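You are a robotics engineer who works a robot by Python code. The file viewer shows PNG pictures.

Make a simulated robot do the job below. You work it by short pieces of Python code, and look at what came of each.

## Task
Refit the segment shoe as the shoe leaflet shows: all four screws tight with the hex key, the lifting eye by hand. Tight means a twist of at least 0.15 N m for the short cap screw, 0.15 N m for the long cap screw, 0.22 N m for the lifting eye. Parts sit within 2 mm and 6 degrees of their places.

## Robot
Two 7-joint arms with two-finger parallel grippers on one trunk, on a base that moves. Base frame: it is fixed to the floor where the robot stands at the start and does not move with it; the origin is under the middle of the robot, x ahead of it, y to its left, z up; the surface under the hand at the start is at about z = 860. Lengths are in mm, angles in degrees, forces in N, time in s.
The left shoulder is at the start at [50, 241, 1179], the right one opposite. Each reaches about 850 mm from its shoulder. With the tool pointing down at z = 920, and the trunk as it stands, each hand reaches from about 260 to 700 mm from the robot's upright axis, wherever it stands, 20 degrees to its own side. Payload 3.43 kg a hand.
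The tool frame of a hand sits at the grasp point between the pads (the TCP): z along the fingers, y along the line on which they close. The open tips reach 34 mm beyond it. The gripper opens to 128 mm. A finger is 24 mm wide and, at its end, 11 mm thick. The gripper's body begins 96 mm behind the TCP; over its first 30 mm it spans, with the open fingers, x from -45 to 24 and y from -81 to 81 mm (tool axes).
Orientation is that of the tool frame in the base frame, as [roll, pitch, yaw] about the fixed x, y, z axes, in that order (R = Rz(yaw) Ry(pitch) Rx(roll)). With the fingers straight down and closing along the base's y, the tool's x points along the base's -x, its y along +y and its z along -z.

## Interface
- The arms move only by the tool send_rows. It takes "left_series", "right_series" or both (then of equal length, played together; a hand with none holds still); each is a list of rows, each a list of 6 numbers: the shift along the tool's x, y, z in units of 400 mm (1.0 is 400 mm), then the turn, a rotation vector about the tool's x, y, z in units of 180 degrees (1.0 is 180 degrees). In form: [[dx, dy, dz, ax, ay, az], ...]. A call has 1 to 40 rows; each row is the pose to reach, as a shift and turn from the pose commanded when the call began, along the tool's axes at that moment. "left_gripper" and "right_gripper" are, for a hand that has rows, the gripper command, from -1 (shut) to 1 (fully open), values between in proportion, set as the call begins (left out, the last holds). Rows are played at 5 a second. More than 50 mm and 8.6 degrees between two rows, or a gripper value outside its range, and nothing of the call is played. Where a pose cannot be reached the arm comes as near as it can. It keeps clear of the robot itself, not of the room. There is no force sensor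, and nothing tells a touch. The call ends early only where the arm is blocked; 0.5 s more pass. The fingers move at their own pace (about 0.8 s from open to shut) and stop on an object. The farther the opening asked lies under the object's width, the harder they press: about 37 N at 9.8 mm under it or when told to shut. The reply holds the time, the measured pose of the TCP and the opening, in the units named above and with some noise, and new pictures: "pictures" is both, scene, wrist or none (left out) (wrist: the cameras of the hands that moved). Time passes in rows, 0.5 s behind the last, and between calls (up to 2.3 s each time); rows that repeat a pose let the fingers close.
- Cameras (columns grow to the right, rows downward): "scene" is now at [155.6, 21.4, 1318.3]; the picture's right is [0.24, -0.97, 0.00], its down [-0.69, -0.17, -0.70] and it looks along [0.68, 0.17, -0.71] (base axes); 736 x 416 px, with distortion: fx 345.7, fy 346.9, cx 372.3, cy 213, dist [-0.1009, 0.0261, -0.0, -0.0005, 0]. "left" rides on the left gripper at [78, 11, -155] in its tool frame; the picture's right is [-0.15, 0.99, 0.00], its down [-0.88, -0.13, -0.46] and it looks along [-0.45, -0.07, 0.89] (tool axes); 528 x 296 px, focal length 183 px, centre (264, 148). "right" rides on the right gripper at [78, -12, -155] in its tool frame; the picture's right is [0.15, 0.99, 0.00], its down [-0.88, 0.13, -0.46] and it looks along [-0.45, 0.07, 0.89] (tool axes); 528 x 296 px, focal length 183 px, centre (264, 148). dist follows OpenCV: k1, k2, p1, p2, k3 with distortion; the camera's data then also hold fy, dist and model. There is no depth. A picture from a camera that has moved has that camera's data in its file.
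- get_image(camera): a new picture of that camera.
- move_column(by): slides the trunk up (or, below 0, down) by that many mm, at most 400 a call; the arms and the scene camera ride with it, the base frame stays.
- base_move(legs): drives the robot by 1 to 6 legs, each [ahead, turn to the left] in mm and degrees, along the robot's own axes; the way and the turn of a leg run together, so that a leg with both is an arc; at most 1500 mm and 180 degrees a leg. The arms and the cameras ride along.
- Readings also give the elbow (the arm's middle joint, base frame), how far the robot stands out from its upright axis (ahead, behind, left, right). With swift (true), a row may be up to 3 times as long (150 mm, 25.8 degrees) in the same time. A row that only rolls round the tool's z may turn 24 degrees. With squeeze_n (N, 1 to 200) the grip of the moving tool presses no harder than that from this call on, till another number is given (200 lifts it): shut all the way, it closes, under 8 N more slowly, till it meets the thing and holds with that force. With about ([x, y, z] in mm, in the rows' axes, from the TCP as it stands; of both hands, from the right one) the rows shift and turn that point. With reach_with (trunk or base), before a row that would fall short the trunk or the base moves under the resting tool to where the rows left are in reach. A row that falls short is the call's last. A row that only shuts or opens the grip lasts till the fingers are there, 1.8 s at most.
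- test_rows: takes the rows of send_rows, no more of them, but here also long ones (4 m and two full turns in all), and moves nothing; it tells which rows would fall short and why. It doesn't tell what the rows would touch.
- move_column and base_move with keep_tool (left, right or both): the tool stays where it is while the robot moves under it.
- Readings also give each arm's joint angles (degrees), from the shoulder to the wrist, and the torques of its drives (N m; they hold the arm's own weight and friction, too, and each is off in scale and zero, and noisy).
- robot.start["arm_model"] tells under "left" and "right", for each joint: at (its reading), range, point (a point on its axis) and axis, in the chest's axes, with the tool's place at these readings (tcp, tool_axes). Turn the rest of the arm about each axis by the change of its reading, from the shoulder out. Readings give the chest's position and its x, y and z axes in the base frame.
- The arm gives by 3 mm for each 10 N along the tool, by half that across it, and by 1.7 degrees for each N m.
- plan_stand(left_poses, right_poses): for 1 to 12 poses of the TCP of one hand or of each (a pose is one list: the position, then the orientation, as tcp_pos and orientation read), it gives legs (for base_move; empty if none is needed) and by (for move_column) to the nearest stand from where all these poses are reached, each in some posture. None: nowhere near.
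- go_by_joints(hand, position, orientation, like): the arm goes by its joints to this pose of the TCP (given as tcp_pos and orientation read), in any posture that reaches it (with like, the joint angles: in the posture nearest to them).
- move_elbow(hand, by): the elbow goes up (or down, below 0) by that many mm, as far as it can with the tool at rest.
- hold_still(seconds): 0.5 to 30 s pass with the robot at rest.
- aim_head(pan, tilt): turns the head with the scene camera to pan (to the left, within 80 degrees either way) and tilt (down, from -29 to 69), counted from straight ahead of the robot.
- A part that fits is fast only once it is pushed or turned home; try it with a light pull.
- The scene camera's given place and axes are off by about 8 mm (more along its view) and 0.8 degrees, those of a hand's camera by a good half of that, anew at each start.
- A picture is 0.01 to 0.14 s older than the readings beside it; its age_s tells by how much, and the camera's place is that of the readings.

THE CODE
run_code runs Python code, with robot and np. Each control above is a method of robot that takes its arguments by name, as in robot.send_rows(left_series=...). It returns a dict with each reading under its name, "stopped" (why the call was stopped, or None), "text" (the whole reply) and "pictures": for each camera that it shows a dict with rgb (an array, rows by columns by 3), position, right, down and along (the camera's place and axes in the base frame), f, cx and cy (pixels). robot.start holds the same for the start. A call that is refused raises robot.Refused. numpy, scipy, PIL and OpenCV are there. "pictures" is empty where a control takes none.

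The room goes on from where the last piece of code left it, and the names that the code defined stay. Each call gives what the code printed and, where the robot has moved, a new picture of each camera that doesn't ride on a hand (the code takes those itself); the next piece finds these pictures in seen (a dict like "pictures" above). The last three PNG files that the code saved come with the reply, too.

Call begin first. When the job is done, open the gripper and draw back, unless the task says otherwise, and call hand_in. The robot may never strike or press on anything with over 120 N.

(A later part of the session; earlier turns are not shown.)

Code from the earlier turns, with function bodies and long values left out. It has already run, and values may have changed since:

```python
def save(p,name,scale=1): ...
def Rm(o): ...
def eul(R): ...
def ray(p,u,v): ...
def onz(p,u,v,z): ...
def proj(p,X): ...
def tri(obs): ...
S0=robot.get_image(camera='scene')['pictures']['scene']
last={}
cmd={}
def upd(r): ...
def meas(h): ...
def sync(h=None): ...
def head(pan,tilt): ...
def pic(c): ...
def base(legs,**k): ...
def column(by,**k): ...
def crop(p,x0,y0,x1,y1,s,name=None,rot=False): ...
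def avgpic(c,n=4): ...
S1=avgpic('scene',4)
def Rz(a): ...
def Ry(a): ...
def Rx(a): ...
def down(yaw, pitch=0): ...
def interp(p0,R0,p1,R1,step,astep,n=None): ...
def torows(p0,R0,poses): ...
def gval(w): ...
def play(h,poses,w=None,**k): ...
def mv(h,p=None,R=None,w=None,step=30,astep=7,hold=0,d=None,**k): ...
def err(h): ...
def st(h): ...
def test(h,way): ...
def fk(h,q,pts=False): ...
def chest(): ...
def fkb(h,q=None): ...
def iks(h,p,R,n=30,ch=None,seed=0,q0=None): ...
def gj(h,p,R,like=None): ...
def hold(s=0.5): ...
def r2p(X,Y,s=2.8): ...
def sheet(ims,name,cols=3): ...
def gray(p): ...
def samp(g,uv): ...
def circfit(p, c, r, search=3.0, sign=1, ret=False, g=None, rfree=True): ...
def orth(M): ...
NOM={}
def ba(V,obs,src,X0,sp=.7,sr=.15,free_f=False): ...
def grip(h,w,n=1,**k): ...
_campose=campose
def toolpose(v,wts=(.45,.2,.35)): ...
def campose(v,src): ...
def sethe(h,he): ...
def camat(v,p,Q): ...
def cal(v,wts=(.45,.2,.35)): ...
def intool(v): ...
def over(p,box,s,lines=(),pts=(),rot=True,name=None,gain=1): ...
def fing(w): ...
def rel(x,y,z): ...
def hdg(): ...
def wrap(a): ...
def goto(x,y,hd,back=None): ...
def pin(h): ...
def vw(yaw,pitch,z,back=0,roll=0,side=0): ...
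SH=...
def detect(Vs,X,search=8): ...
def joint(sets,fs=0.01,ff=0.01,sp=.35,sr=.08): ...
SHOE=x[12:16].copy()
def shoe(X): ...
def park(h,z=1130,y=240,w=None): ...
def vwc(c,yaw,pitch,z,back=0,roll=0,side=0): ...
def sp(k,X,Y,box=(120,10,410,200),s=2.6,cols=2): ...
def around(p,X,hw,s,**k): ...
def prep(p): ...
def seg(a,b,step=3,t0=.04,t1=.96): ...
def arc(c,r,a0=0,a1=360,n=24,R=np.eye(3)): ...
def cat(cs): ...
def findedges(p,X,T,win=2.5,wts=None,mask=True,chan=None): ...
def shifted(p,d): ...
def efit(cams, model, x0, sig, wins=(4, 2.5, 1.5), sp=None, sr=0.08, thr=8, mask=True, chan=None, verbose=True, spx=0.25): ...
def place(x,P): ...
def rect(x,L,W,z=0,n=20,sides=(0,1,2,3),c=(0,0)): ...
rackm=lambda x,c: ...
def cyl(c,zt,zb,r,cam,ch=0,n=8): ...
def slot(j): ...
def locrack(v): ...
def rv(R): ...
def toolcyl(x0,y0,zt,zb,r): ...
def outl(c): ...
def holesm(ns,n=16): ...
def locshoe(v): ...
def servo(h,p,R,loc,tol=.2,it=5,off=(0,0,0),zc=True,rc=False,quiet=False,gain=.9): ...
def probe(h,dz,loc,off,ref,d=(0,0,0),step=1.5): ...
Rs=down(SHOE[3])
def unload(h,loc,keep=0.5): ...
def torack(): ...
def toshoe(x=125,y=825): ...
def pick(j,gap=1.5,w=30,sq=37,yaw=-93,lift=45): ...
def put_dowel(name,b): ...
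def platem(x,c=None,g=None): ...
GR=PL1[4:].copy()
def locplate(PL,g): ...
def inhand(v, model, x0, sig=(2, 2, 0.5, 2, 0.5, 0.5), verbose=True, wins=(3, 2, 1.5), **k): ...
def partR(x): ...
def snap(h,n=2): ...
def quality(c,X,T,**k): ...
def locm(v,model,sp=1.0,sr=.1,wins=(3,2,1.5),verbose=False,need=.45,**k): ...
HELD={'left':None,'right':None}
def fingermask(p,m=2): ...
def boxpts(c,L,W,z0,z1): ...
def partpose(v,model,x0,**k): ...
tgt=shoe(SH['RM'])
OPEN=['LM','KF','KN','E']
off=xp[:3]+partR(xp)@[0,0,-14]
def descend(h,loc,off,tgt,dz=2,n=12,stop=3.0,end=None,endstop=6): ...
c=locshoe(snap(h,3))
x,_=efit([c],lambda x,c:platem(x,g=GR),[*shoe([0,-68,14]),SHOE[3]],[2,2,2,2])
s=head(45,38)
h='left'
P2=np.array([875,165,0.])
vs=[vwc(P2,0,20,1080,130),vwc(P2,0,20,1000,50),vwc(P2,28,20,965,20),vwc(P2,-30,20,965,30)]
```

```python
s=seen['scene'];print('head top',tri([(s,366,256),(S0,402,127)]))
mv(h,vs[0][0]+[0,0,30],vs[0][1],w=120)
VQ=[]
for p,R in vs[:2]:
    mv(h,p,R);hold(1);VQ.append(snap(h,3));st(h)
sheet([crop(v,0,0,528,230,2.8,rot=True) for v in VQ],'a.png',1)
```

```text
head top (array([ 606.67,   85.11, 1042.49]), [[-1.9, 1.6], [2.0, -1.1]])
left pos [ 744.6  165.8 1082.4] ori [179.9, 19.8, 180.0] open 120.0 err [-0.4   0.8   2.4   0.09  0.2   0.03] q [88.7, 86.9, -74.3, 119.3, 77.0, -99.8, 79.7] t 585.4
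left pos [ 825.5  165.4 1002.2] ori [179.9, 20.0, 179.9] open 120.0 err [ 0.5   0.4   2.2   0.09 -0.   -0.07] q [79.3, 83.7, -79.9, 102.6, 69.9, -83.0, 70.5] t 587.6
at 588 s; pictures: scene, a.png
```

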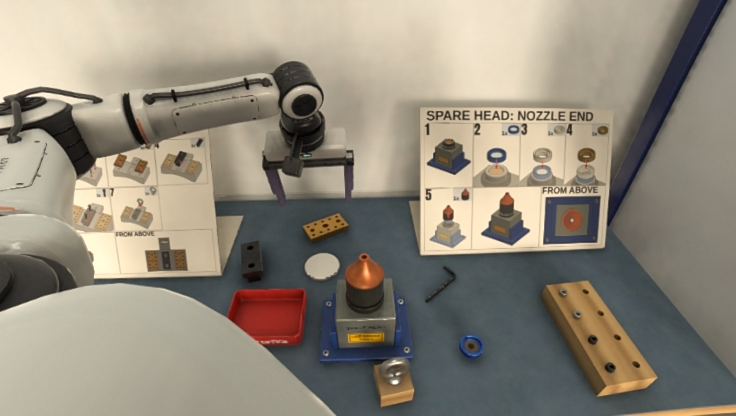

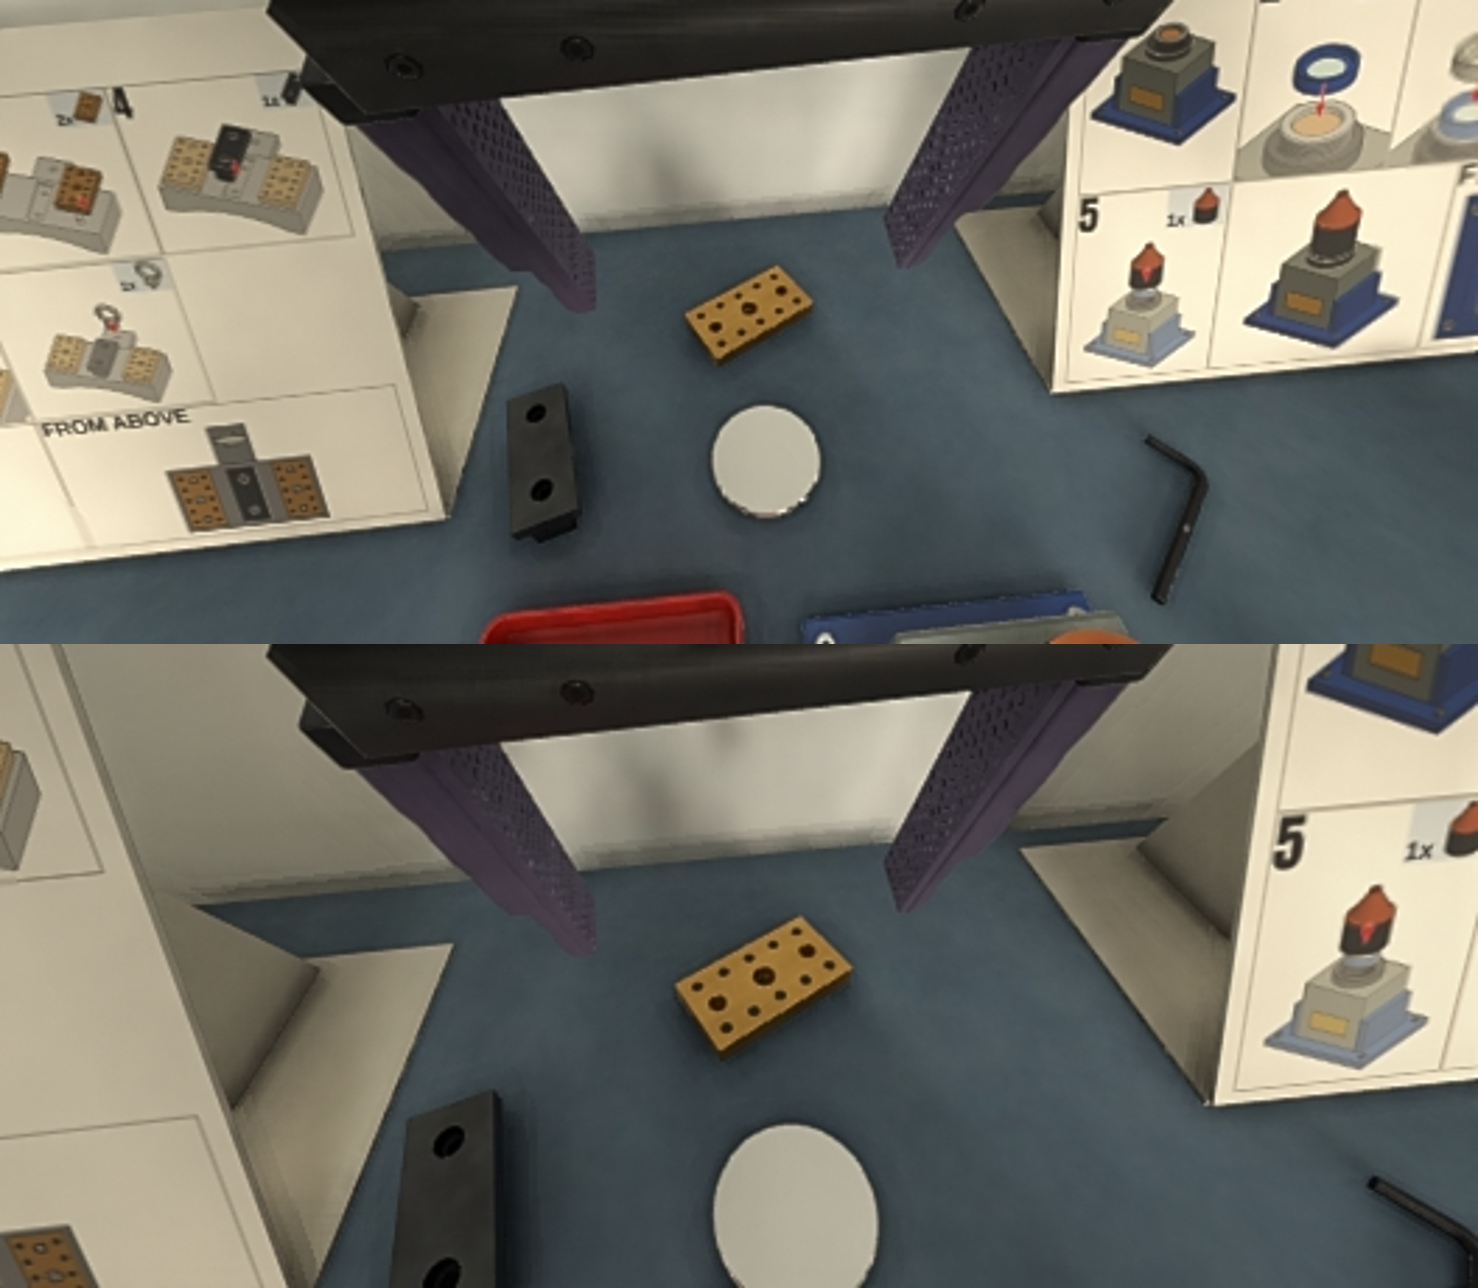

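```python
CQ=[cal(v) for v in VQ]
def q0(X,Y): return 528-X/2.8-.5,230-Y/2.8-.5
def q1(X,Y): return 528-X/2.8-.5,230-(Y-644)/2.8-.5
print('wall',onz(CQ[1],*q1(610,868),860),onz(CQ[1],*q1(880,843),860))
print('leaf corner',onz(CQ[0],*q0(446,518),860),'foot',onz(CQ[0],*q0(517,287),861),'leaf2',onz(CQ[0],*q0(1053,393),860))
print('key holes',tri([(CQ[0],*q0(536,413)),(CQ[1],*q1(448,1141))]),tri([(CQ[0],*q0(541,489)),(CQ[1],*q1(441,1275))]))
print('hex',[onz(CQ[0],*q0(*q),863) for q in[(1147,438),(1203,478),(1160,601)]])
print('disc',onz(CQ[0],*q0(766,461),866))
a=onz(CQ[1],*q1(716,1002),873.9);b=onz(CQ[1],*q1(807,950),873.9);yw=np.degrees(np.arctan2(*(b-a)[1::-1]))
PL2,_=efit(CQ,platem,[*((a+b)/2),yw,*GR],[3,3,1,3,1,1,0,0,.5,.5,.5],sp=.5);GL=PL2[4:].copy()
print('head',tri([(s,366,256),(S0,402,127),(S1,660,174)]))
```

```text
wall [998.5 252.6 860. ] [987.33  41.42 860.  ]
leaf corner [749.72 364.28 860.  ] foot [939.42 353.89 861.  ] leaf2 [768.6  -48.28 860.  ]
key holes (array([793.85, 304.98, 892.76]), [[0.0, 0.0], [-0.1, -0.1]]) (array([746.59, 296.54, 887.96]), [[0.1, 0.1], [-0.2, -0.1]])
hex [array([728.24, -86.76, 863.  ]), array([ 700.49, -102.19,  863.  ]), array([647.81, -32.98, 863.  ])]
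disc [750.88 160.21 866.  ]
fit [869.56 153.16 873.2  -64.8   92.28  50.41  17.99  15.99   3.09   4.97   6.52] sd [0.5  0.4  0.52 0.11 0.2  0.17 0.04 0.08 0.1 ] n 348 rms px 0.10
head (array([ 616.48,   85.83, 1034.51]), [[-2.8, 0.7], [2.4, 0.1], [0.5, -0.2]])
at 588 s; pictures: none, as the robot has not moved
```

```python
PL2[2]=873.8; Rp=down(PL2[3]); lp=locplate(PL2,GL); PML=platem(np.zeros(4),g=GL)
test(h,[(PL2[:3]+[-25,0,110],Rp),(PL2[:3]+[0,0,50],Rp),(PL2[:3]+[0,0,21],Rp)])
mv(h,PL2[:3]+[-25,0,110],Rp,w=70); mv(h,PL2[:3]+[0,0,52],step=12); hold(1)
v=snap(h,3);x,_=efit([cal(v)],lambda x,c:platem(x,g=GL),PL2[:4],[3,3,0,3]);PL2[:4]=x;Rp=down(PL2[3])
c=servo(h,PL2[:3]+[0,0,50],Rp,lp,tol=.8,it=2,gain=.7,rc=True);print(c['q']);st(h)
over(c,(130,30,400,200),4,pts=[platem(PL2,g=GL)[0]],name='a.png')
```

```text
every row is in reach
fit [870.   154.03 873.8  -64.87] sd [0.04 0.05 0.08] n 174 rms px 0.23
  servo e [ 0.67  0.12 -5.36] rot [ 0.19  0.02 -0.1 ] true-cmd [-0.22  0.76  3.36]
  servo e [ 0.05  0.45 -0.96] rot [ 0.16  0.03 -0.12] true-cmd [-0.07  0.34  2.72]
  servo e [-0.    0.32  0.14] rot [ 0.18 -0.02 -0.12] true-cmd [-0.05  0.16  2.28]
(173, 174)
left pos [870.5 154.2 923. ] ori [-179.9, 0.2, 115.2] open 70.1 err [ 0.44  0.65  1.63 -0.22  0.01  0.  ] q [77.3, 67.0, -85.2, 63.1, 88.9, -81.5, -18.2] t 595.4
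at 595 s; pictures: scene, a.png
```

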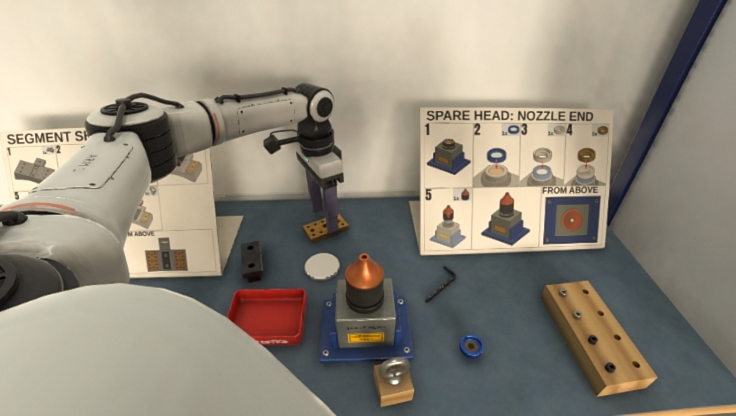

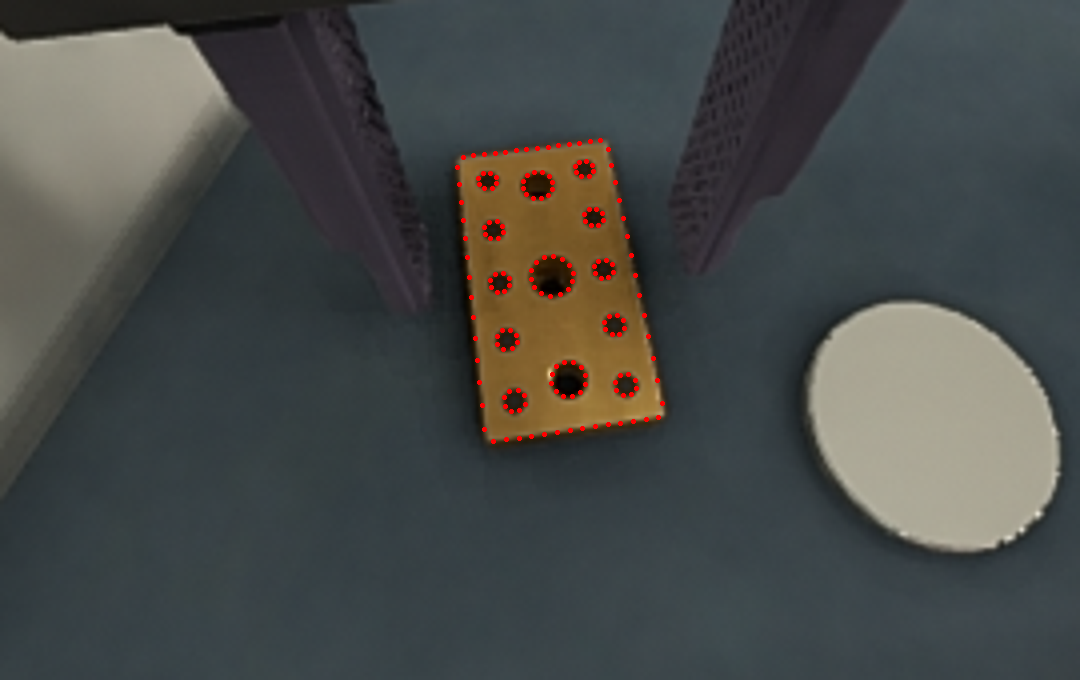

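```python
mv(h,d=[0,0,-28],step=7)
c=servo(h,PL2[:3]+[0,0,22],Rp,lp,tol=.7,it=3,gain=.5);print(c['q'])
grip(h,0,squeeze_n=37);hold(.5);v=snap(h);print(last['left_opening']);assert 48<last['left_opening']<51
xp,ct,X=inhand(v,PML,[0,0,22,0,0,0])
mv(h,d=[0,0,40],step=6);hold(.5);v=snap(h,3);xp,ct,X=inhand(v,PML,xp)
HELD[h]=[boxpts([0,0],92,50,21.8,36)]
mv(h,[830,170,1030],step=20); mv(h,[760,180,1125],down(-55,10),step=20); park(h)
goto(125,825,-3.4,back=1); pin(h); head(0,40); st(h)
```

```text
servo e [0.45 0.23 0.16] rot [ 0.18  0.   -0.09] true-cmd [-0.51  0.25  2.27]
(173, 174)
49.8
fit [-0.25 -0.05 21.82  0.1  -0.01  0.17] sd [0.11 0.05 0.27 0.08 0.3  0.21] n 157 rms px 0.22
fit [-0.29 -0.07 21.87  0.11  0.03  0.18] sd [0.11 0.05 0.27 0.08 0.3  0.21] n 157 rms px 0.23
legs [[0.0, -38.6], [-654.8, 0.0], [0.0, 85.9]]
base [125.2, 827.2, -3.3] t 616.0
left pos [ 516.6 1042.8 1135.5] ori [-179.8, 10.0, 176.5] open 49.8 err [-1.5  0.6  4.4  0.   0.   0.1] q [100.5, 59.2, -72.9, 124.6, 100.4, -104.1, 66.5] t 617.6
t: 617.6
left_tcp_pos: [516.6, 1042.8, 1135.5]
left_orientation: [-179.8, 10.0, 176.5]
left_opening: 49.8
left_joint angles: [100.5, 59.2, -72.9, 124.6, 100.4, -104.1, 66.5]
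left_joint torques: [10.39, -1.48, 5.71, -2.31, -0.53, 0.25, 0.12]
left_elbow: [373.2, 1311.0, 1268.2]
right_tcp_pos: [489.5, 561.3, 1130.6]
right_orientation: [-179.9, 10.1, 176.5]
right_opening: 59.7
right_joint angles: [96.
left pos [ 516.9 1042.5 1135.4] ori [-179.8, 10.0, 176.5] open 49.8 err [ 0.3 -0.3 -0.1  0.   0.   0. ] q [100.5, 59.1, -72.9, 124.5, 100.3, -104.0, 66.5] t 619.1
at 619 s; pictures: scene
```

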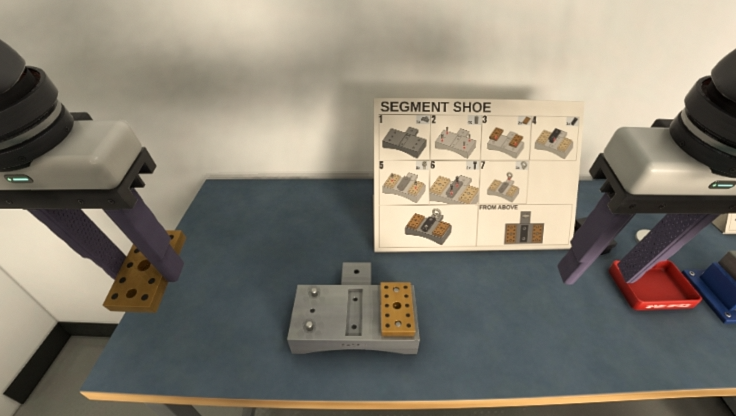

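```python
def pin(h): hold(.5); sync(h)
OCC=[((-46,-93,0),(46,-42,14))]
def visible(c,M):
    X,T=M;Ri=Rz(-SHOE[3]);o=Ri@(c['position']-SHOE[:3]);P=(X-SHOE[:3])@Ri.T;keep=np.ones(len(P),bool)
    for lo,hi in OCC:
        lo=np.array(lo)-[2,2,0];hi=np.array(hi)+[2,2,1];d=o-P
        with np.errstate(all='ignore'): t0=(lo-P)/d;t1=(hi-P)/d
        a=np.minimum(t0,t1).max(1);b=np.maximum(t0,t1).min(1);keep&=~((a<b)&(b>0))
    return X[keep],T[keep]
EXTRA=[]
def shoemodel(c): return cat([visible(c,cat([outl(c)]+([holesm(OPEN)] if OPEN else [])))]+EXTRA)
def locshoe(v):
    M=shoemodel(cal(v)); return locm(v,lambda c:M)
tgt=shoe(SH['LM']); OPEN=['KF','KN','E']
mv(h,tgt+[0,0,130],Rs); mv(h,tgt+[0,0,62]); hold(1)
xp,ct,X=partpose(snap(h,3),PML,xp)
off=xp[:3]+partR(xp)@[0,0,-14]; Rt=Rz(SHOE[3])@partR([0,0,0,xp[3],0,0]).T
c=servo(h,tgt+[0,0,25],Rt,locshoe,off=off,tol=.6,it=2,gain=.7,rc=True); print(c['q'])
mv(h,d=[0,0,-11],step=4)
c=servo(h,tgt+[0,0,14],Rt,locshoe,off=off,tol=.4,it=6,gain=.45); print(c['q'])
c,dep,b0=descend(h,locshoe,off,tgt,end=1.2)
over(c,(110,20,380,200),5,pts=[shoemodel(c)[0]],name='a.png')
```

```text
fit [-0.05  0.01 21.63  0.07  0.12 -0.11] sd [0.11 0.05 0.28 0.09 0.3  0.22] n 157 rms px 0.22
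  servo e [-1.21  1.29 -1.99] rot [-0.06  0.03  0.02] true-cmd [ 1.11 -1.3   0.62]
  servo e [-0.56 -0.11 -0.59] rot [-0.02 -0.01  0.03] true-cmd [ 1.33 -0.77  0.62]
(46, 51)
  servo e [-1.07 -0.19 -0.6 ] rot [-0.01  0.03 -0.05] true-cmd [ 1.81 -0.69  0.62]
  servo e [-0.28 -0.35  0.11] rot [-0.03 -0.    0.01] true-cmd [ 1.53 -0.46  0.19]
  servo e [-0.26 -0.35 -0.09] rot [-0.03 -0.01  0.01] true-cmd [ 1.64 -0.3   0.38]
  servo e [ 0.43  0.72 -0.14] rot [-0.07 -0.03  0.15] true-cmd [ 1.08 -1.24  0.44]
  servo e [ 0.44  0.62 -0.2 ] rot [-0.06 -0.03  0.13] true-cmd [ 0.88 -1.46  0.49]
  servo e [-0.28 -0.07 -0.67] rot [-0.06  0.06  0.05] true-cmd [ 1.34 -1.05  0.96]
  servo e [-0.1  -0.04 -0.6 ] rot [-0.05  0.07 -0.02] true-cmd [ 1.28 -1.04  1.2 ]
(56, 59)
  tip-ref [-0.31  0.22 12.21] true-cmd [ 0.9  -0.85  0.8 ] meas-cmd [ 0.52 -0.65  1.3 ] rot [ 0.04 -0.02  0.03] open 49.8 tq [15.36, 0.14, 7.06, 1.23]
  tip-ref [ 0.27  0.43 10.17] true-cmd [ 1.47 -0.65  0.77] meas-cmd [ 1.02 -1.35  1.1 ] rot [ 0.06 -0.04 -0.  ] open 49.8 tq [15.16, -0.25, 7.09, 1.28]
  tip-ref [0.56 0.34 7.95] true-cmd [ 1.75 -0.74  0.55] meas-cmd [ 1.32 -0.55 -0.3 ] rot [ 0.06 -0.05  0.07] open 49.8 tq [15.36, 0.16, 7.03, 1.28]
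  tip-ref [0.76 0.39 6.2 ] true-cmd [ 1.97 -0.71  0.79] meas-cmd [2.12 0.25 1.2 ] rot [ 0.08 -0.03  0.07] open 49.8 tq [15.32, -0.44, 7.07, 1.4]
  tip-ref [ 0.44 -0.02  4.11] true-cmd [ 1.66 -1.1   0.71] meas-cmd [ 1.52 -1.25  1.6 ] rot [ 0.05 -0.02  0.05] open 49.8 tq [15.31, 0.43, 7.03, 1.45]
  tip-ref [0.64 0.2  1.91] true-cmd [ 1.87 -0.87  0.5 ] meas-cmd [ 2.02 -0.75  1.2 ] rot [ 0.03 -0.    0.09] open 49.8 tq [15.59, -0.36, 7.08, 1.36]
  tip-ref [-0.16  0.09 -0.12] true-cmd [ 1.05 -0.99  0.47] meas-cmd [ 1.32 -0.75  1.1 ] rot [ 0.05 -0.02  0.04] open 49.8 tq [15.34, 0.17, 6.95, 1.56]
  tip-ref [ 0.14 -0.02 -0.72] true-cmd [ 1.37 -1.05  1.87] meas-cmd [ 1.62 -0.75  2.8 ] rot [-0.03  0.    0.1 ] open 49.8 tq [13.5, -0.02, 5.46, 1.41]
  tip-ref [ 0.13 -0.21 -0.6 ] true-cmd [ 1.35 -1.24  3.99] meas-cmd [ 1.62 -1.05  4.7 ] rot [-0.03 -0.01  0.06] open 49.8 tq [11.71, 0.08, 4.42, 1.22]
  tip-ref [ 0.19 -0.32 -0.76] true-cmd [ 1.35 -1.35  5.83] meas-cmd [ 1.62 -1.15  6.7 ] rot [-0.03 -0.1   0.04] open 49.8 tq [10.09, 0.16, 3.83, 1.05]
  tip-ref [ 0.21 -0.34 -0.86] true-cmd [ 1.38 -1.36  7.73] meas-cmd [ 1.62 -1.15  8.7 ] rot [-0.05 -0.09  0.04] open 49.8 tq [8.74, 0.17, 2.98, 0.92]
height -0.86 push 6.57
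at 645 s; pictures: scene, a.png
```

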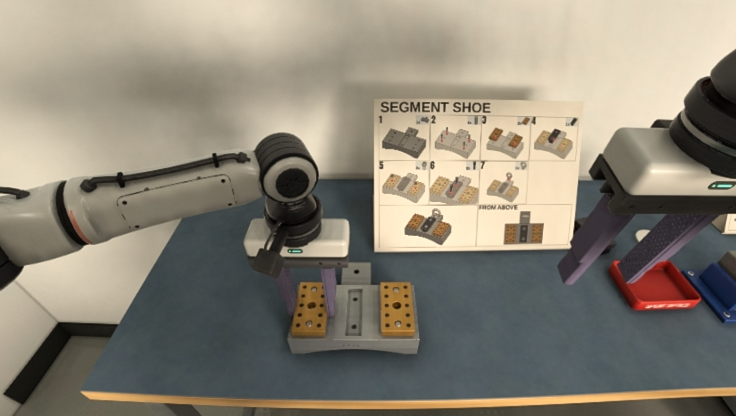

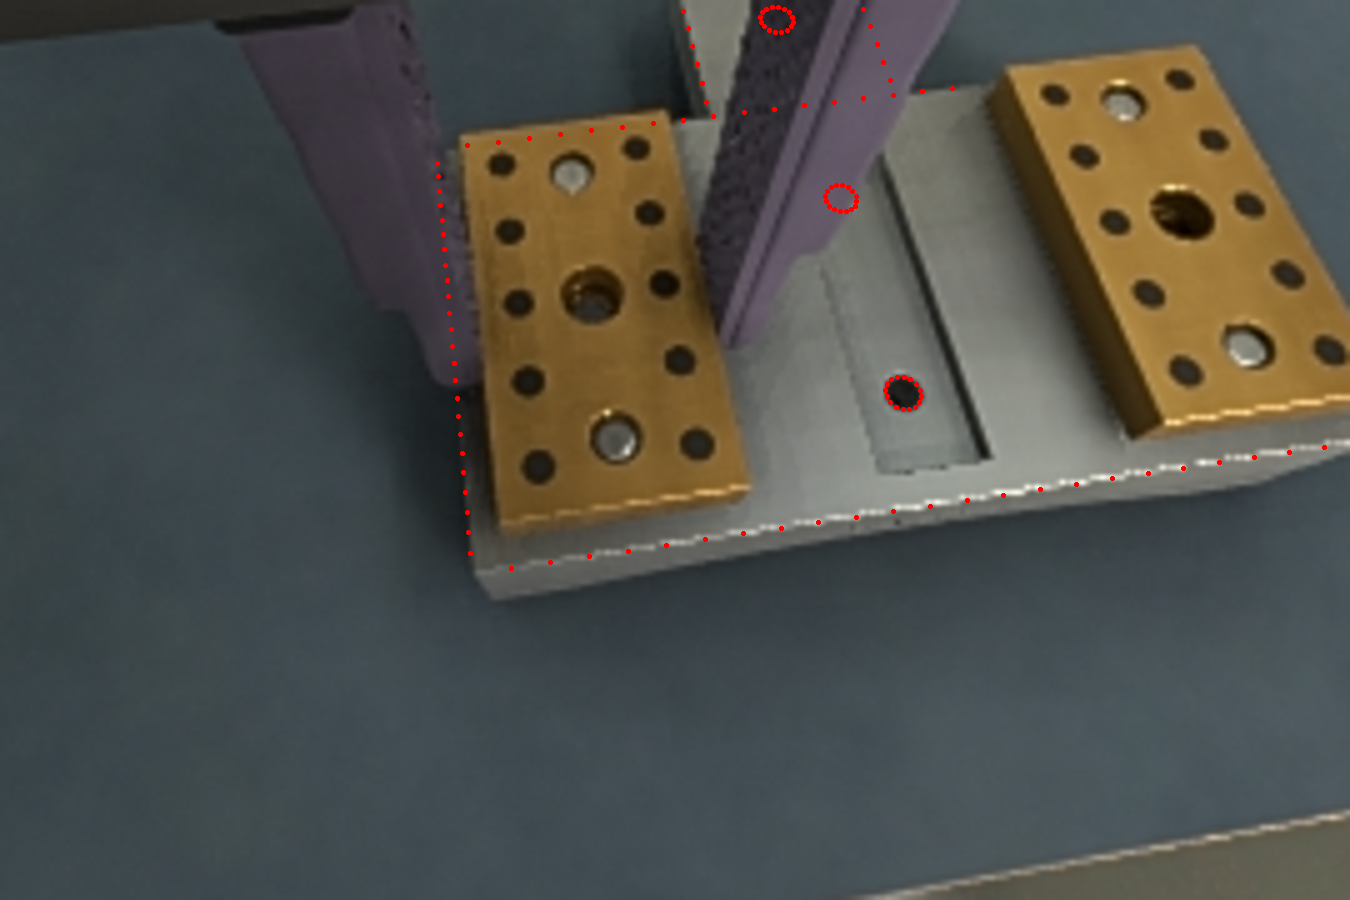

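```python
unload(h,locshoe,keep=1.0); grip(h,64); HELD[h]=None; mv(h,d=[0,0,45],step=8); grip(h,128)
OCC=[((-46,-93,0),(46,-42,14)),((-46,43,0),(46,93,14))]
CS=[]
for a in [(-4,20,990,-10),(-60,10,990,0),(55,10,990,0),(-4,0,1000,0)]:
    mv(h,*vwc(SHOE,*a));hold(.8);CS.append(locshoe(snap(h,3)));print(CS[-1]['q'],CS[-1]['tp']-cmd[h][0])
def fitplates(CS):
    out=[]
    for s in(1,-1):
        x,_=efit(CS,lambda x,c:platem(x,g=GL),[*shoe([0,68*s,14]),SHOE[3]],[2,2,2,2],verbose=False);print('plate in shoe',Rz(-SHOE[3])@(x[:3]-SHOE[:3]),round(x[3]-SHOE[3],2));out.append(x)
    return out
PLS=fitplates(CS)
over(CS[0],(110,0,420,170),4.8,name='a.png')
```

```text
(106, 109) [ 1.11 -0.48  0.65]
(112, 112) [ 1.24 -1.44  0.29]
(97, 117) [ 1.57 -0.72  0.65]
(102, 108) [ 1.47 -0.5   0.68]
plate in shoe [ 0.26 67.76 13.86] -0.17
plate in shoe [  0.69 -67.68  13.94] -0.09
at 663 s; pictures: scene, a.png
```

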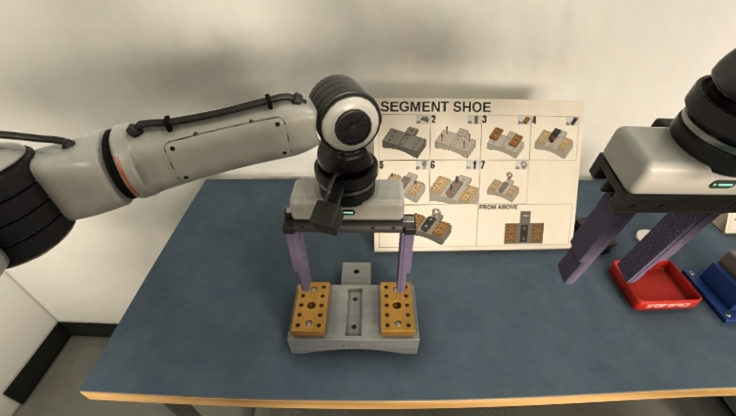

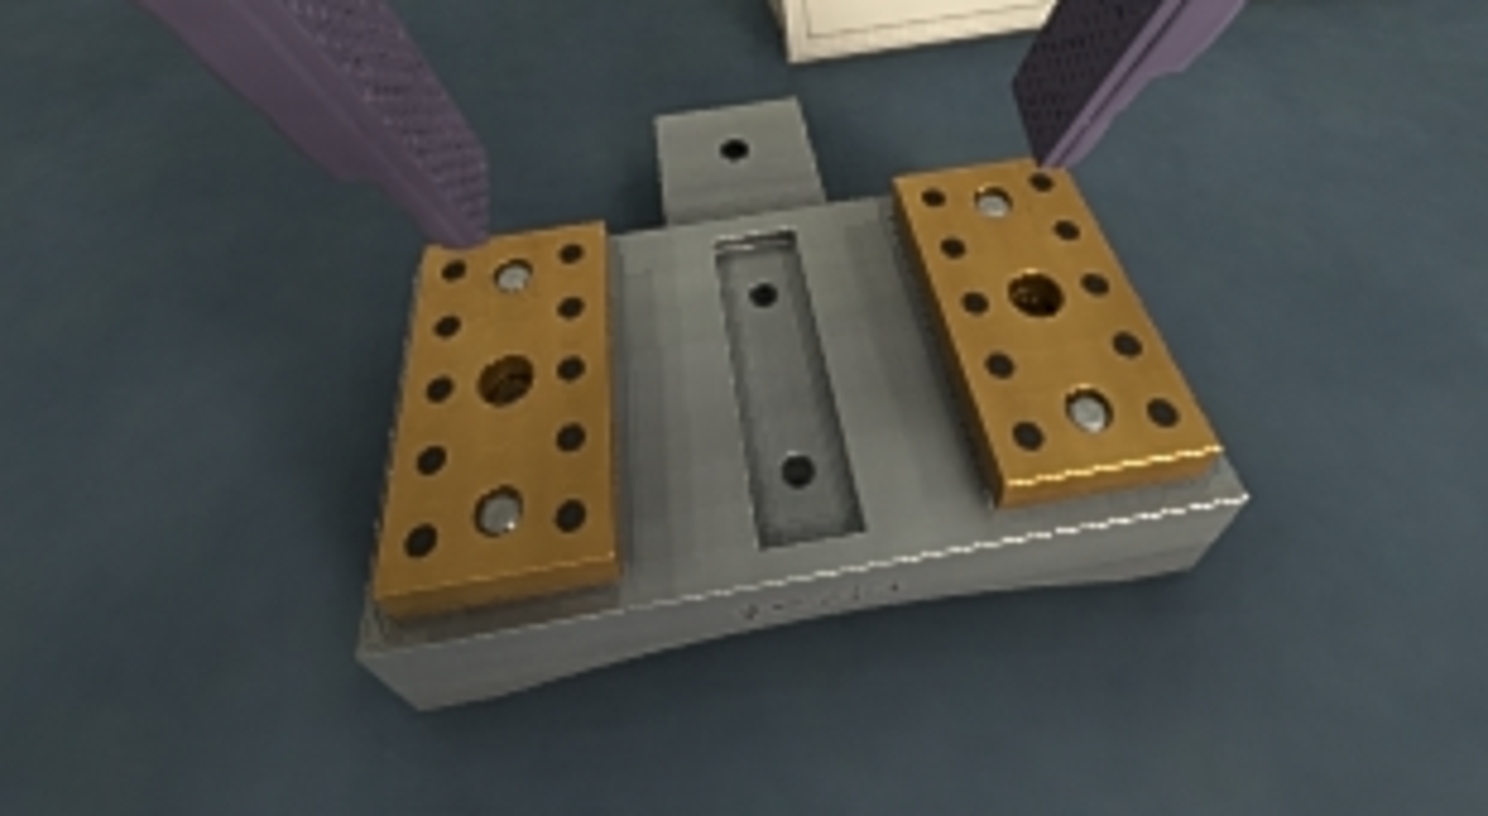

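```python
EXTRA=[platem(x,g=GL) for x in PLS]
mv(h,[*cmd[h][0][:2],1060],w=70); park(h); goto(130,330,-50); pin(h)
KB=np.array([770,301,0.])
vs=[vwc(KB,0,20,1050,90),vwc(KB,10,25,975,10),vwc(KB,50,25,975,5),vwc(KB,10,0,985,30),vwc(KB,-30,20,985,25)]
test(h,vs)
mv(h,[650,280,1120],down(-20,15),w=90)
VB=[]
for p,R in vs:
    mv(h,p,R,step=20);hold(1);VB.append(snap(h,4));st(h)
sheet([around(cal(v),[770,301,885],62,4,gain=1.8) for v in VB],'a.png',3)
```

```text
legs [[0.0, -86.1], [497.2, 0.0], [0.0, 39.4]]
base [133.8, 327.3, -49.8] t 675.0
every row is in reach
left pos [ 679.6  300.  1049.8] ori [180.0, 20.0, 179.8] open 89.6 err [-0.4 -1.  -0.2 -0.  -0.  -0.2] q [87.0, 83.3, -77.4, 130.4, 75.8, -99.5, 94.1] t 679.3
left pos [759.9 298.6 977.5] ori [179.9, 25.0, -169.9] open 89.6 err [-0.25 -0.66  2.5   0.09  0.02  0.14] q [77.5, 79.2, -83.3, 116.7, 60.6, -89.6, 98.3] t 682.5
left pos [767.6 297.1 979. ] ori [179.9, 25.0, -130.1] open 89.6 err [ 0.81 -0.07  4.    0.06  0.07 -0.06] q [79.7, 66.8, -83.7, 100.6, 67.0, -104.7, 131.5] t 685.1
left pos [739.8 294.2 989.8] ori [-179.9, 0.2, -170.0] open 89.6 err [-0.66 -1.59  4.8  -0.06 -0.21 -0.  ] q [78.1, 78.4, -77.1, 101.0, 87.8, -91.6, 82.2] t 687.8
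left pos [748.  312.3 988. ] ori [179.9, 20.1, 149.7] open 89.6 err [-0.35 -1.2   3.    0.03 -0.13 -0.27] q [73.4, 92.8, -77.8, 119.5, 73.3, -72.3, 49.4] t 690.6
at 691 s; pictures: scene, a.png
```

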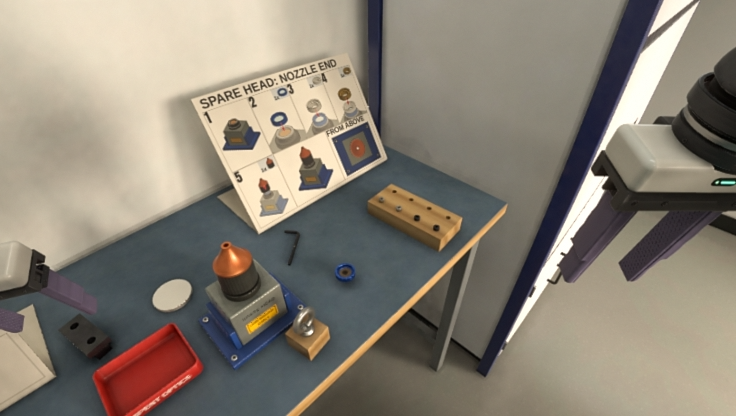

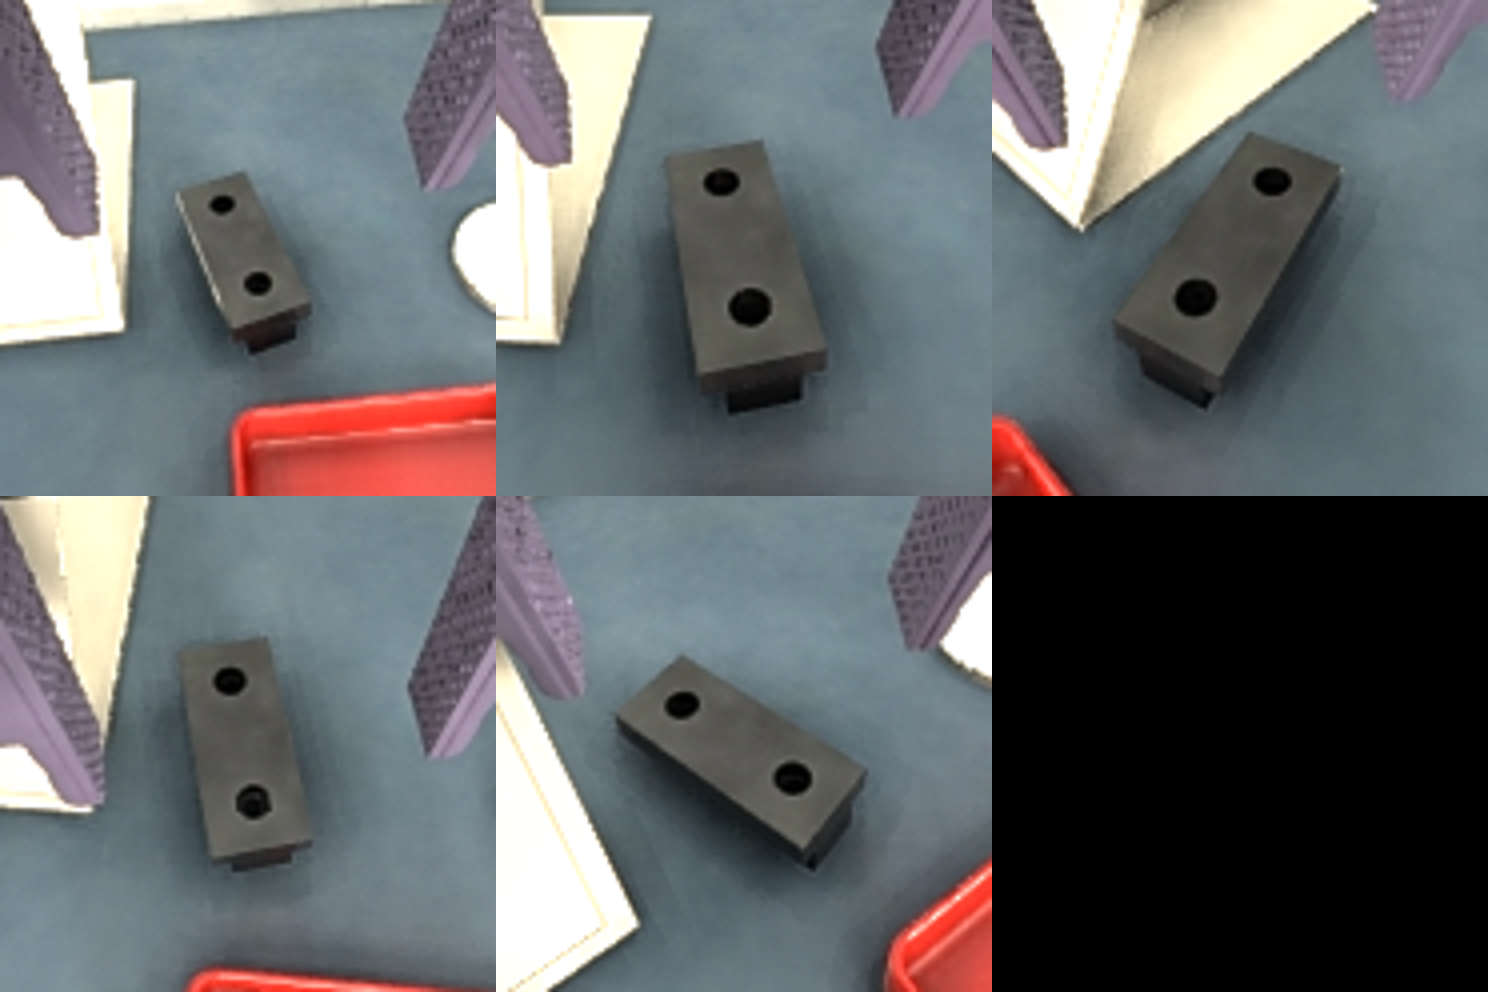

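```python
print(last['trunk travel left (down, up)'],last['chest position'])
def toolpose(v,wts=None):
    t,Rc=NOM[v['hand']]
    P,R=_campose(v,'pic');Rt=R@Rc.T;pt=P-Rt@t
    p=.45*v['mp']+.55*pt; d=v['cp']-p; d[2]=0
    if np.linalg.norm(d)<2: p=p+.15*d
    return p,orth(.2*v['cR']+.3*v['mR']+.5*Rt)
CB=[cal(v) for v in VB]
def ap(c,X,hw,s,k,cols,px,py):
    u,v=proj(c,X);w=int(2*hw*s);return round(u)+hw-(px-(k%cols)*w)/s-.5,round(v)+hw-(py-(k//cols)*w)/s-.5
def tp_(qs): return tri([(CB[k],*ap(CB[k],[770,301,885],62,4,k,3,*q)) for k,q in enumerate(qs) if q])
hf,e=tp_([(222,204),(721,182),(1272,181),(230,681),(682,704)]);print(hf,e)
hn,e=tp_([(258,283),(750,306),(1195,297),(253,802),(792,777)]);print(hn,e)
yw=np.degrees(np.arctan2(*(hf-hn)[1::-1]));cen=(hf+hn)/2
for nme,qs in dict(nl=[(231,326),(698,375),(1115,320),(211,857),(803,850)],nr=[(310,301),(827,348),(1220,374),(312,840),(867,768)],fr=[(245,172),(763,141),(1341,165),(267,638),(683,656)],tongue_l=[(251,353),(728,413),(1141,368),(233,870),(812,868)],tongue_r=[(296,339),(802,398),(1208,408),(292,860),(851,822)],flange_r=[(310,315),(826,370),(1219,392),None,None]).items():
    X,e=tp_(qs);print(nme,Rz(-yw)@(X-cen),e)
def keym(x,c=None,g=None):
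    L,W,r=x[4:] if g is None else g
    return cat([rect(x,L,W,n=14,sides=(0,2,3))]+[arc(place(x,[s*26,0,0]),r,n=24) for s in(1,-1)]+[rect(x,L,W,n=10,sides=(1,))])
KEY,CB2=efit(CB,keym,[*cen,yw,88,38,6.8],[3,3,3,3,5,5,1],sp=.5,thr=5);GK=KEY[4:].copy()
sheet([around(CB2[k],KEY[:3],50,7,gain=1.8,pts=[keym(KEY)[0]]) for k in (1,2)],'a.png',2)
```

```text
[-400.0, 1.0] [131.7, 325.7, 1228.9]
[797.26 308.77 887.03] [[-0.8, -0.1], [0.2, 0.5], [0.4, -0.5], [0.6, 0.4], [0.1, -0.3]]
[746.17 297.68 887.36] [[-0.8, -0.0], [0.3, 0.4], [0.4, -0.4], [0.5, 0.5], [0.0, -0.2]]
nl [-43.47  18.64  -1.3 ] [[-1.1, -0.7], [0.2, 0.8], [0.7, -0.2], [0.5, 0.5], [0.6, 0.2]]
nr [-44.15 -18.76   0.28] [[-1.0, 0.0], [0.6, 0.4], [0.9, -0.8], [0.3, 0.7], [0.3, -0.1]]
fr [ 43.43 -18.82  -0.44] [[-0.8, 0.0], [0.5, 0.5], [0.5, -1.0], [0.5, 0.3], [0.3, 0.1]]
tongue_l [-43.82  11.65 -25.4 ] [[-0.6, 0.1], [0.4, 1.0], [0.2, -1.1], [0.7, 0.3], [-0.1, -0.1]]
tongue_r [-43.42 -12.21 -27.95] [[-1.1, 0.3], [0.2, 0.3], [0.7, -0.8], [0.7, 0.3], [0.5, -0.1]]
flange_r [-43.47 -18.2  -11.86] [[-0.5, -0.0], [1.2, 0.9], [0.1, -0.8]]
fit [771.36 302.71 887.74  12.32  88.26  38.2    6.47] sd [0.3  0.24 0.39 0.07 0.14 0.09 0.03] n 496 rms px 0.15
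at 691 s; pictures: a.png
```

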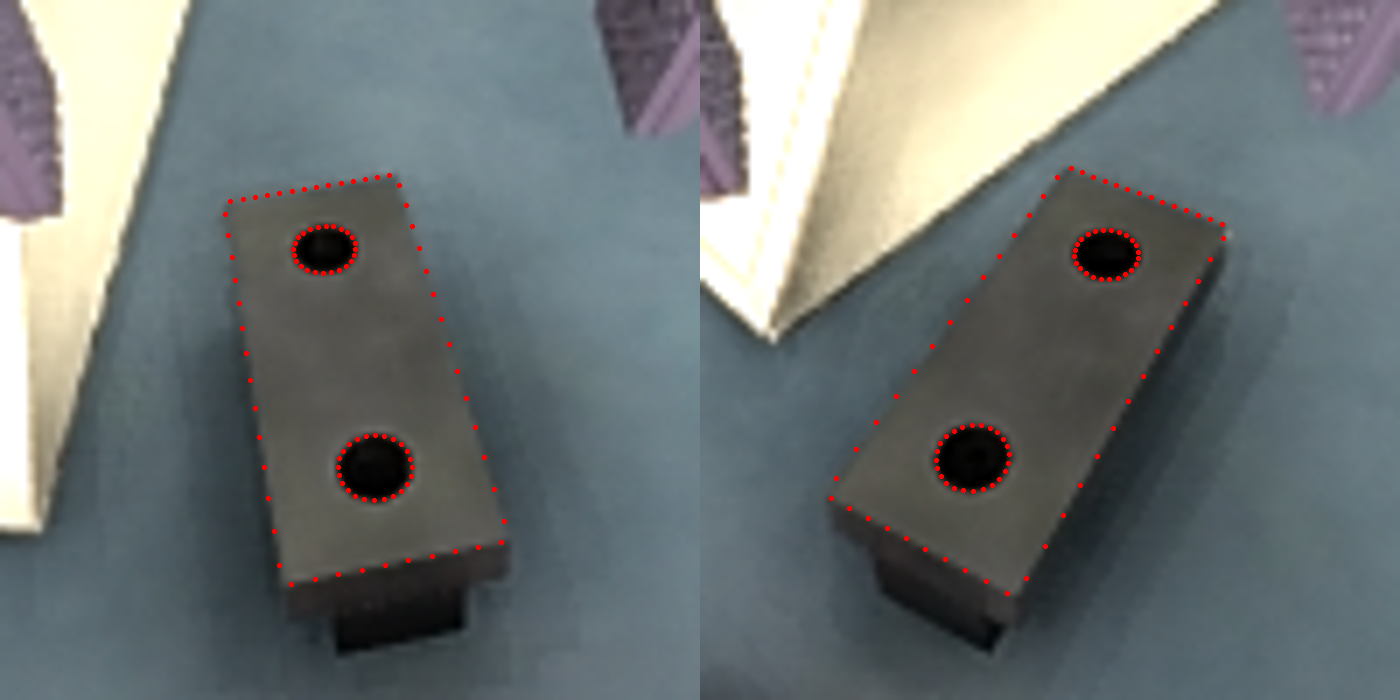

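```python
KEY[2]=887.8; Rp=down(KEY[3]); lk=lambda v:locm(v,lambda c:keym(KEY,g=GK),thr=5); KM=keym(np.zeros(4),g=GK)
mv(h,[735,295,1010],Rp,w=56); column(-25)
mv(h,KEY[:3]+[0,0,55],Rp,step=12); hold(1)
c=servo(h,KEY[:3]+[0,0,52],Rp,lk,tol=.8,it=2,gain=.7,rc=True);print(c['q'])
mv(h,d=[0,0,-31],step=7)
c=servo(h,KEY[:3]+[0,0,21],Rp,lk,tol=.7,it=3,gain=.5);print(c['q'])
grip(h,0,squeeze_n=37);hold(.5);v=snap(h);print(last['left_opening']);assert 36<last['left_opening']<39
xk,ct,X=inhand(v,KM,[0,0,21,0,0,0],thr=5)
mv(h,d=[0,0,30],step=6);hold(.5);v=snap(h,3);xk,ct,X=inhand(v,KM,xk,thr=5);st(h)
over(ct,(200,70,330,190),8,pts=[X],name='a.png',gain=1.5)
```

```text
col [131.4, 324.2, 1203.3] [-375.0, 26.0]
  servo e [-0.36 -0.66 -4.2 ] rot [-0.04  0.01  0.06] true-cmd [0.36 0.66 1.2 ]
  servo e [ 0.39 -0.01 -0.8 ] rot [-0.1  -0.02  0.1 ] true-cmd [-0.14  0.47  0.74]
(85, 100)
  servo e [ 0.23  0.3  -0.8 ] rot [-0.07 -0.06  0.08] true-cmd [0.02 0.16 0.74]
  servo e [-0.58 -0.5  -0.72] rot [-0.08  0.    0.02] true-cmd [0.72 0.81 1.06]
  servo e [0.29 0.22 0.32] rot [-0.02 -0.01  0.04] true-cmd [0.14 0.34 0.38]
(89, 100)
37.8
fit [-0.36  0.02 20.76 -0.1  -0.14 -0.25] sd [0.14 0.06 0.34 0.11 0.44 0.26] n 81 rms px 0.19
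fit [-0.31  0.07 20.72 -0.09 -0.17  0.01] sd [0.14 0.06 0.35 0.11 0.42 0.26] n 81 rms px 0.18
left pos [771.7 303.1 938.1] ori [179.9, 0.0, -167.8] open 37.8 err [ 0.76  0.96 -0.    0.1   0.02 -0.12] q [77.7, 77.1, -80.5, 93.6, 87.2, -87.8, 78.5] t 704.8
at 705 s; pictures: scene, a.png
```

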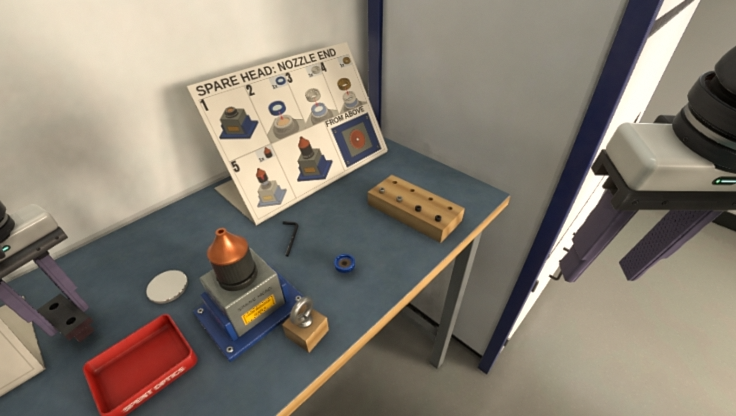

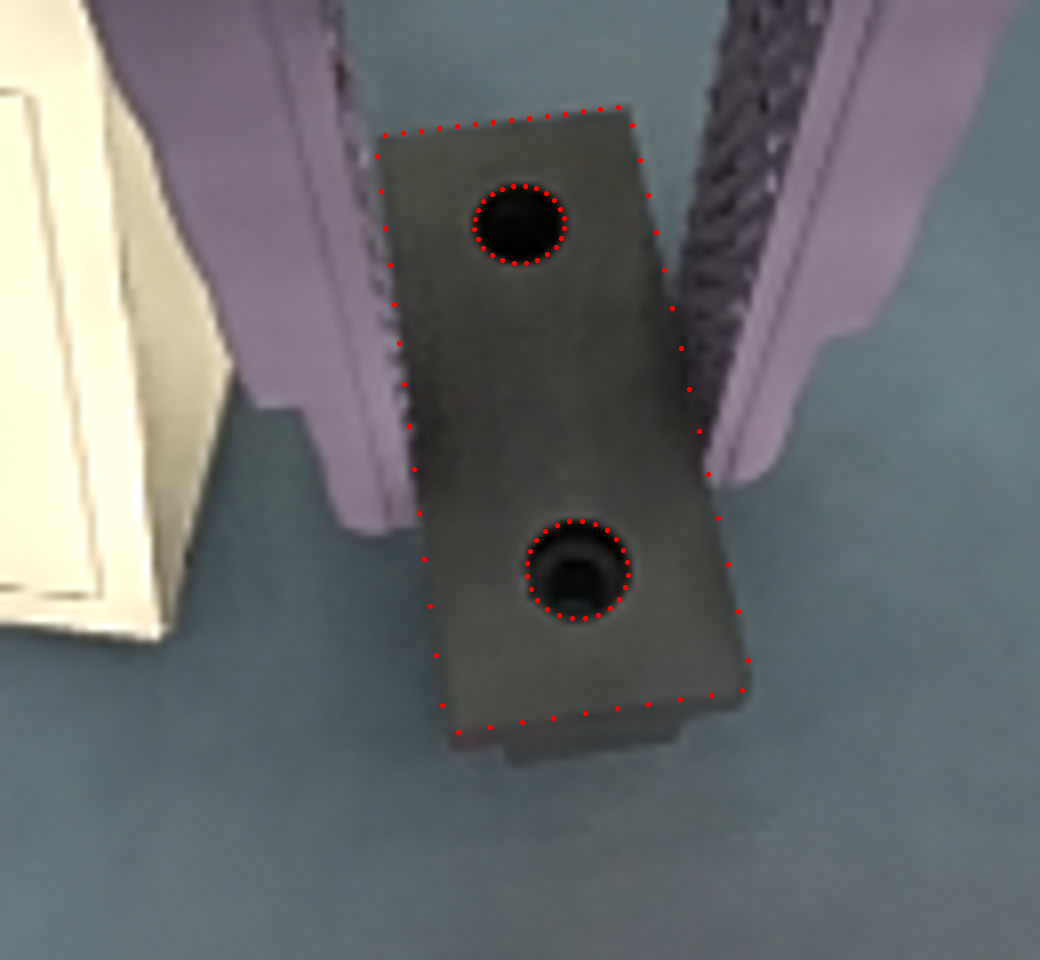

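```python
HELD[h]=[boxpts([0,0],88,38,20.7,33),boxpts([0,0],88,24,33,49)]
mv(h,[700,300,1010],step=15); mv(h,[640,300,1110],down(-20,10),step=20); park(h,z=1115)
goto(125,825,-3.4,back=1); pin(h)
tgt=shoe([0,0,-5]); OPEN=['E']
mv(h,tgt+[0,0,140],Rs); mv(h,tgt+[0,0,66]); hold(1)
xk,ct,X=partpose(snap(h,3),KM,xk,thr=5)
off=np.array([xk[0],xk[1],xk[2]+28]); Rt=Rz(SHOE[3])@partR([0,0,0,xk[3],0,0]).T
c=servo(h,tgt+[0,0,17],Rt,locshoe,off=off,tol=.6,it=2,gain=.7,rc=True); print(c['q'])
mv(h,d=[0,0,-10.5],step=4)
c=servo(h,tgt+[0,0,6.5],Rt,locshoe,off=off,tol=.3,it=8,gain=.45); print(c['q'])
c,dep,b0=descend(h,locshoe,off,tgt,dz=1.5,stop=2.2,end=1.2,endstop=5)
over(c,(130,20,400,200),5,pts=[shoemodel(c)[0]],name='a.png')
```

```text
legs [[0.0, -39.2], [-497.9, 0.0], [0.0, 85.6]]
base [122.7, 819.8, -3.0] t 718.3
fit [-0.45  0.04 20.98  0.07 -0.24  0.17] sd [0.14 0.06 0.34 0.11 0.43 0.25] n 81 rms px 0.20
  servo e [-0.97 -0.96 -1.47] rot [-0.37  0.02 -0.2 ] true-cmd [0.5  0.63 1.45]
  servo e [-0.15  0.08  0.5 ] rot [ 0.18 -0.07  0.28] true-cmd [0.42 0.42 0.51]
(288, 315)
  servo e [-0.07 -0.07  1.35] rot [ 0.14 -0.04  0.26] true-cmd [ 0.31  0.54 -0.34]
  servo e [-0.31 -0.18  0.08] rot [ 0.14 -0.06  0.27] true-cmd [0.6  0.67 0.32]
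  servo e [-0.25 -0.09  0.17] rot [ 0.15 -0.06  0.28] true-cmd [0.68 0.68 0.23]
(291, 313)
  tip-ref [0.46 0.11 5.47] true-cmd [0.85 0.65 0.88] meas-cmd [0.82 0.67 1.96] rot [ 0.27 -0.01  0.  ] open 37.8 tq [15.83, -0.35, 6.93, 0.92]
  tip-ref [0.63 0.11 3.52] true-cmd [1.07 0.66 0.43] meas-cmd [ 0.62  0.87 -0.24] rot [0.26 0.06 0.01] open 37.8 tq [16.07, -0.16, 7.12, 0.92]
  tip-ref [0.18 0.04 1.82] true-cmd [0.6  0.64 0.23] meas-cmd [0.42 0.47 0.16] rot [ 0.2   0.04 -0.01] open 37.8 tq [16.01, -0.18, 7.1, 1.05]
  tip-ref [ 0.53 -0.03  0.65] true-cmd [0.95 0.55 0.56] meas-cmd [1.92 0.97 0.56] rot [ 0.23  0.03 -0.01] open 37.8 tq [15.86, -0.34, 7.0, 0.9]
  tip-ref [ 0.55  0.01 -0.31] true-cmd [1.   0.56 1.1 ] meas-cmd [-0.58  0.37  1.96] rot [ 0.25  0.07 -0.02] open 37.8 tq [15.12, -0.21, 6.36, 1.14]
  tip-ref [ 0.22  0.01 -0.37] true-cmd [0.66 0.52 2.53] meas-cmd [-0.98  0.27  3.46] rot [ 0.3   0.07 -0.03] open 37.8 tq [13.13, -0.56, 4.95, 0.54]
  tip-ref [ 0.21  0.01 -0.36] true-cmd [0.66 0.51 4.04] meas-cmd [-0.98  0.27  4.96] rot [ 0.31  0.06 -0.03] open 37.8 tq [11.9, -0.62, 4.25, 0.45]
  tip-ref [ 0.25 -0.   -0.4 ] true-cmd [0.63 0.48 5.51] meas-cmd [-0.98  0.27  6.46] rot [ 0.34 -0.01 -0.03] open 37.8 tq [10.74, -0.1, 3.4, 1.13]
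height -0.4 push 5.31
at 736 s; pictures: scene, a.png
```

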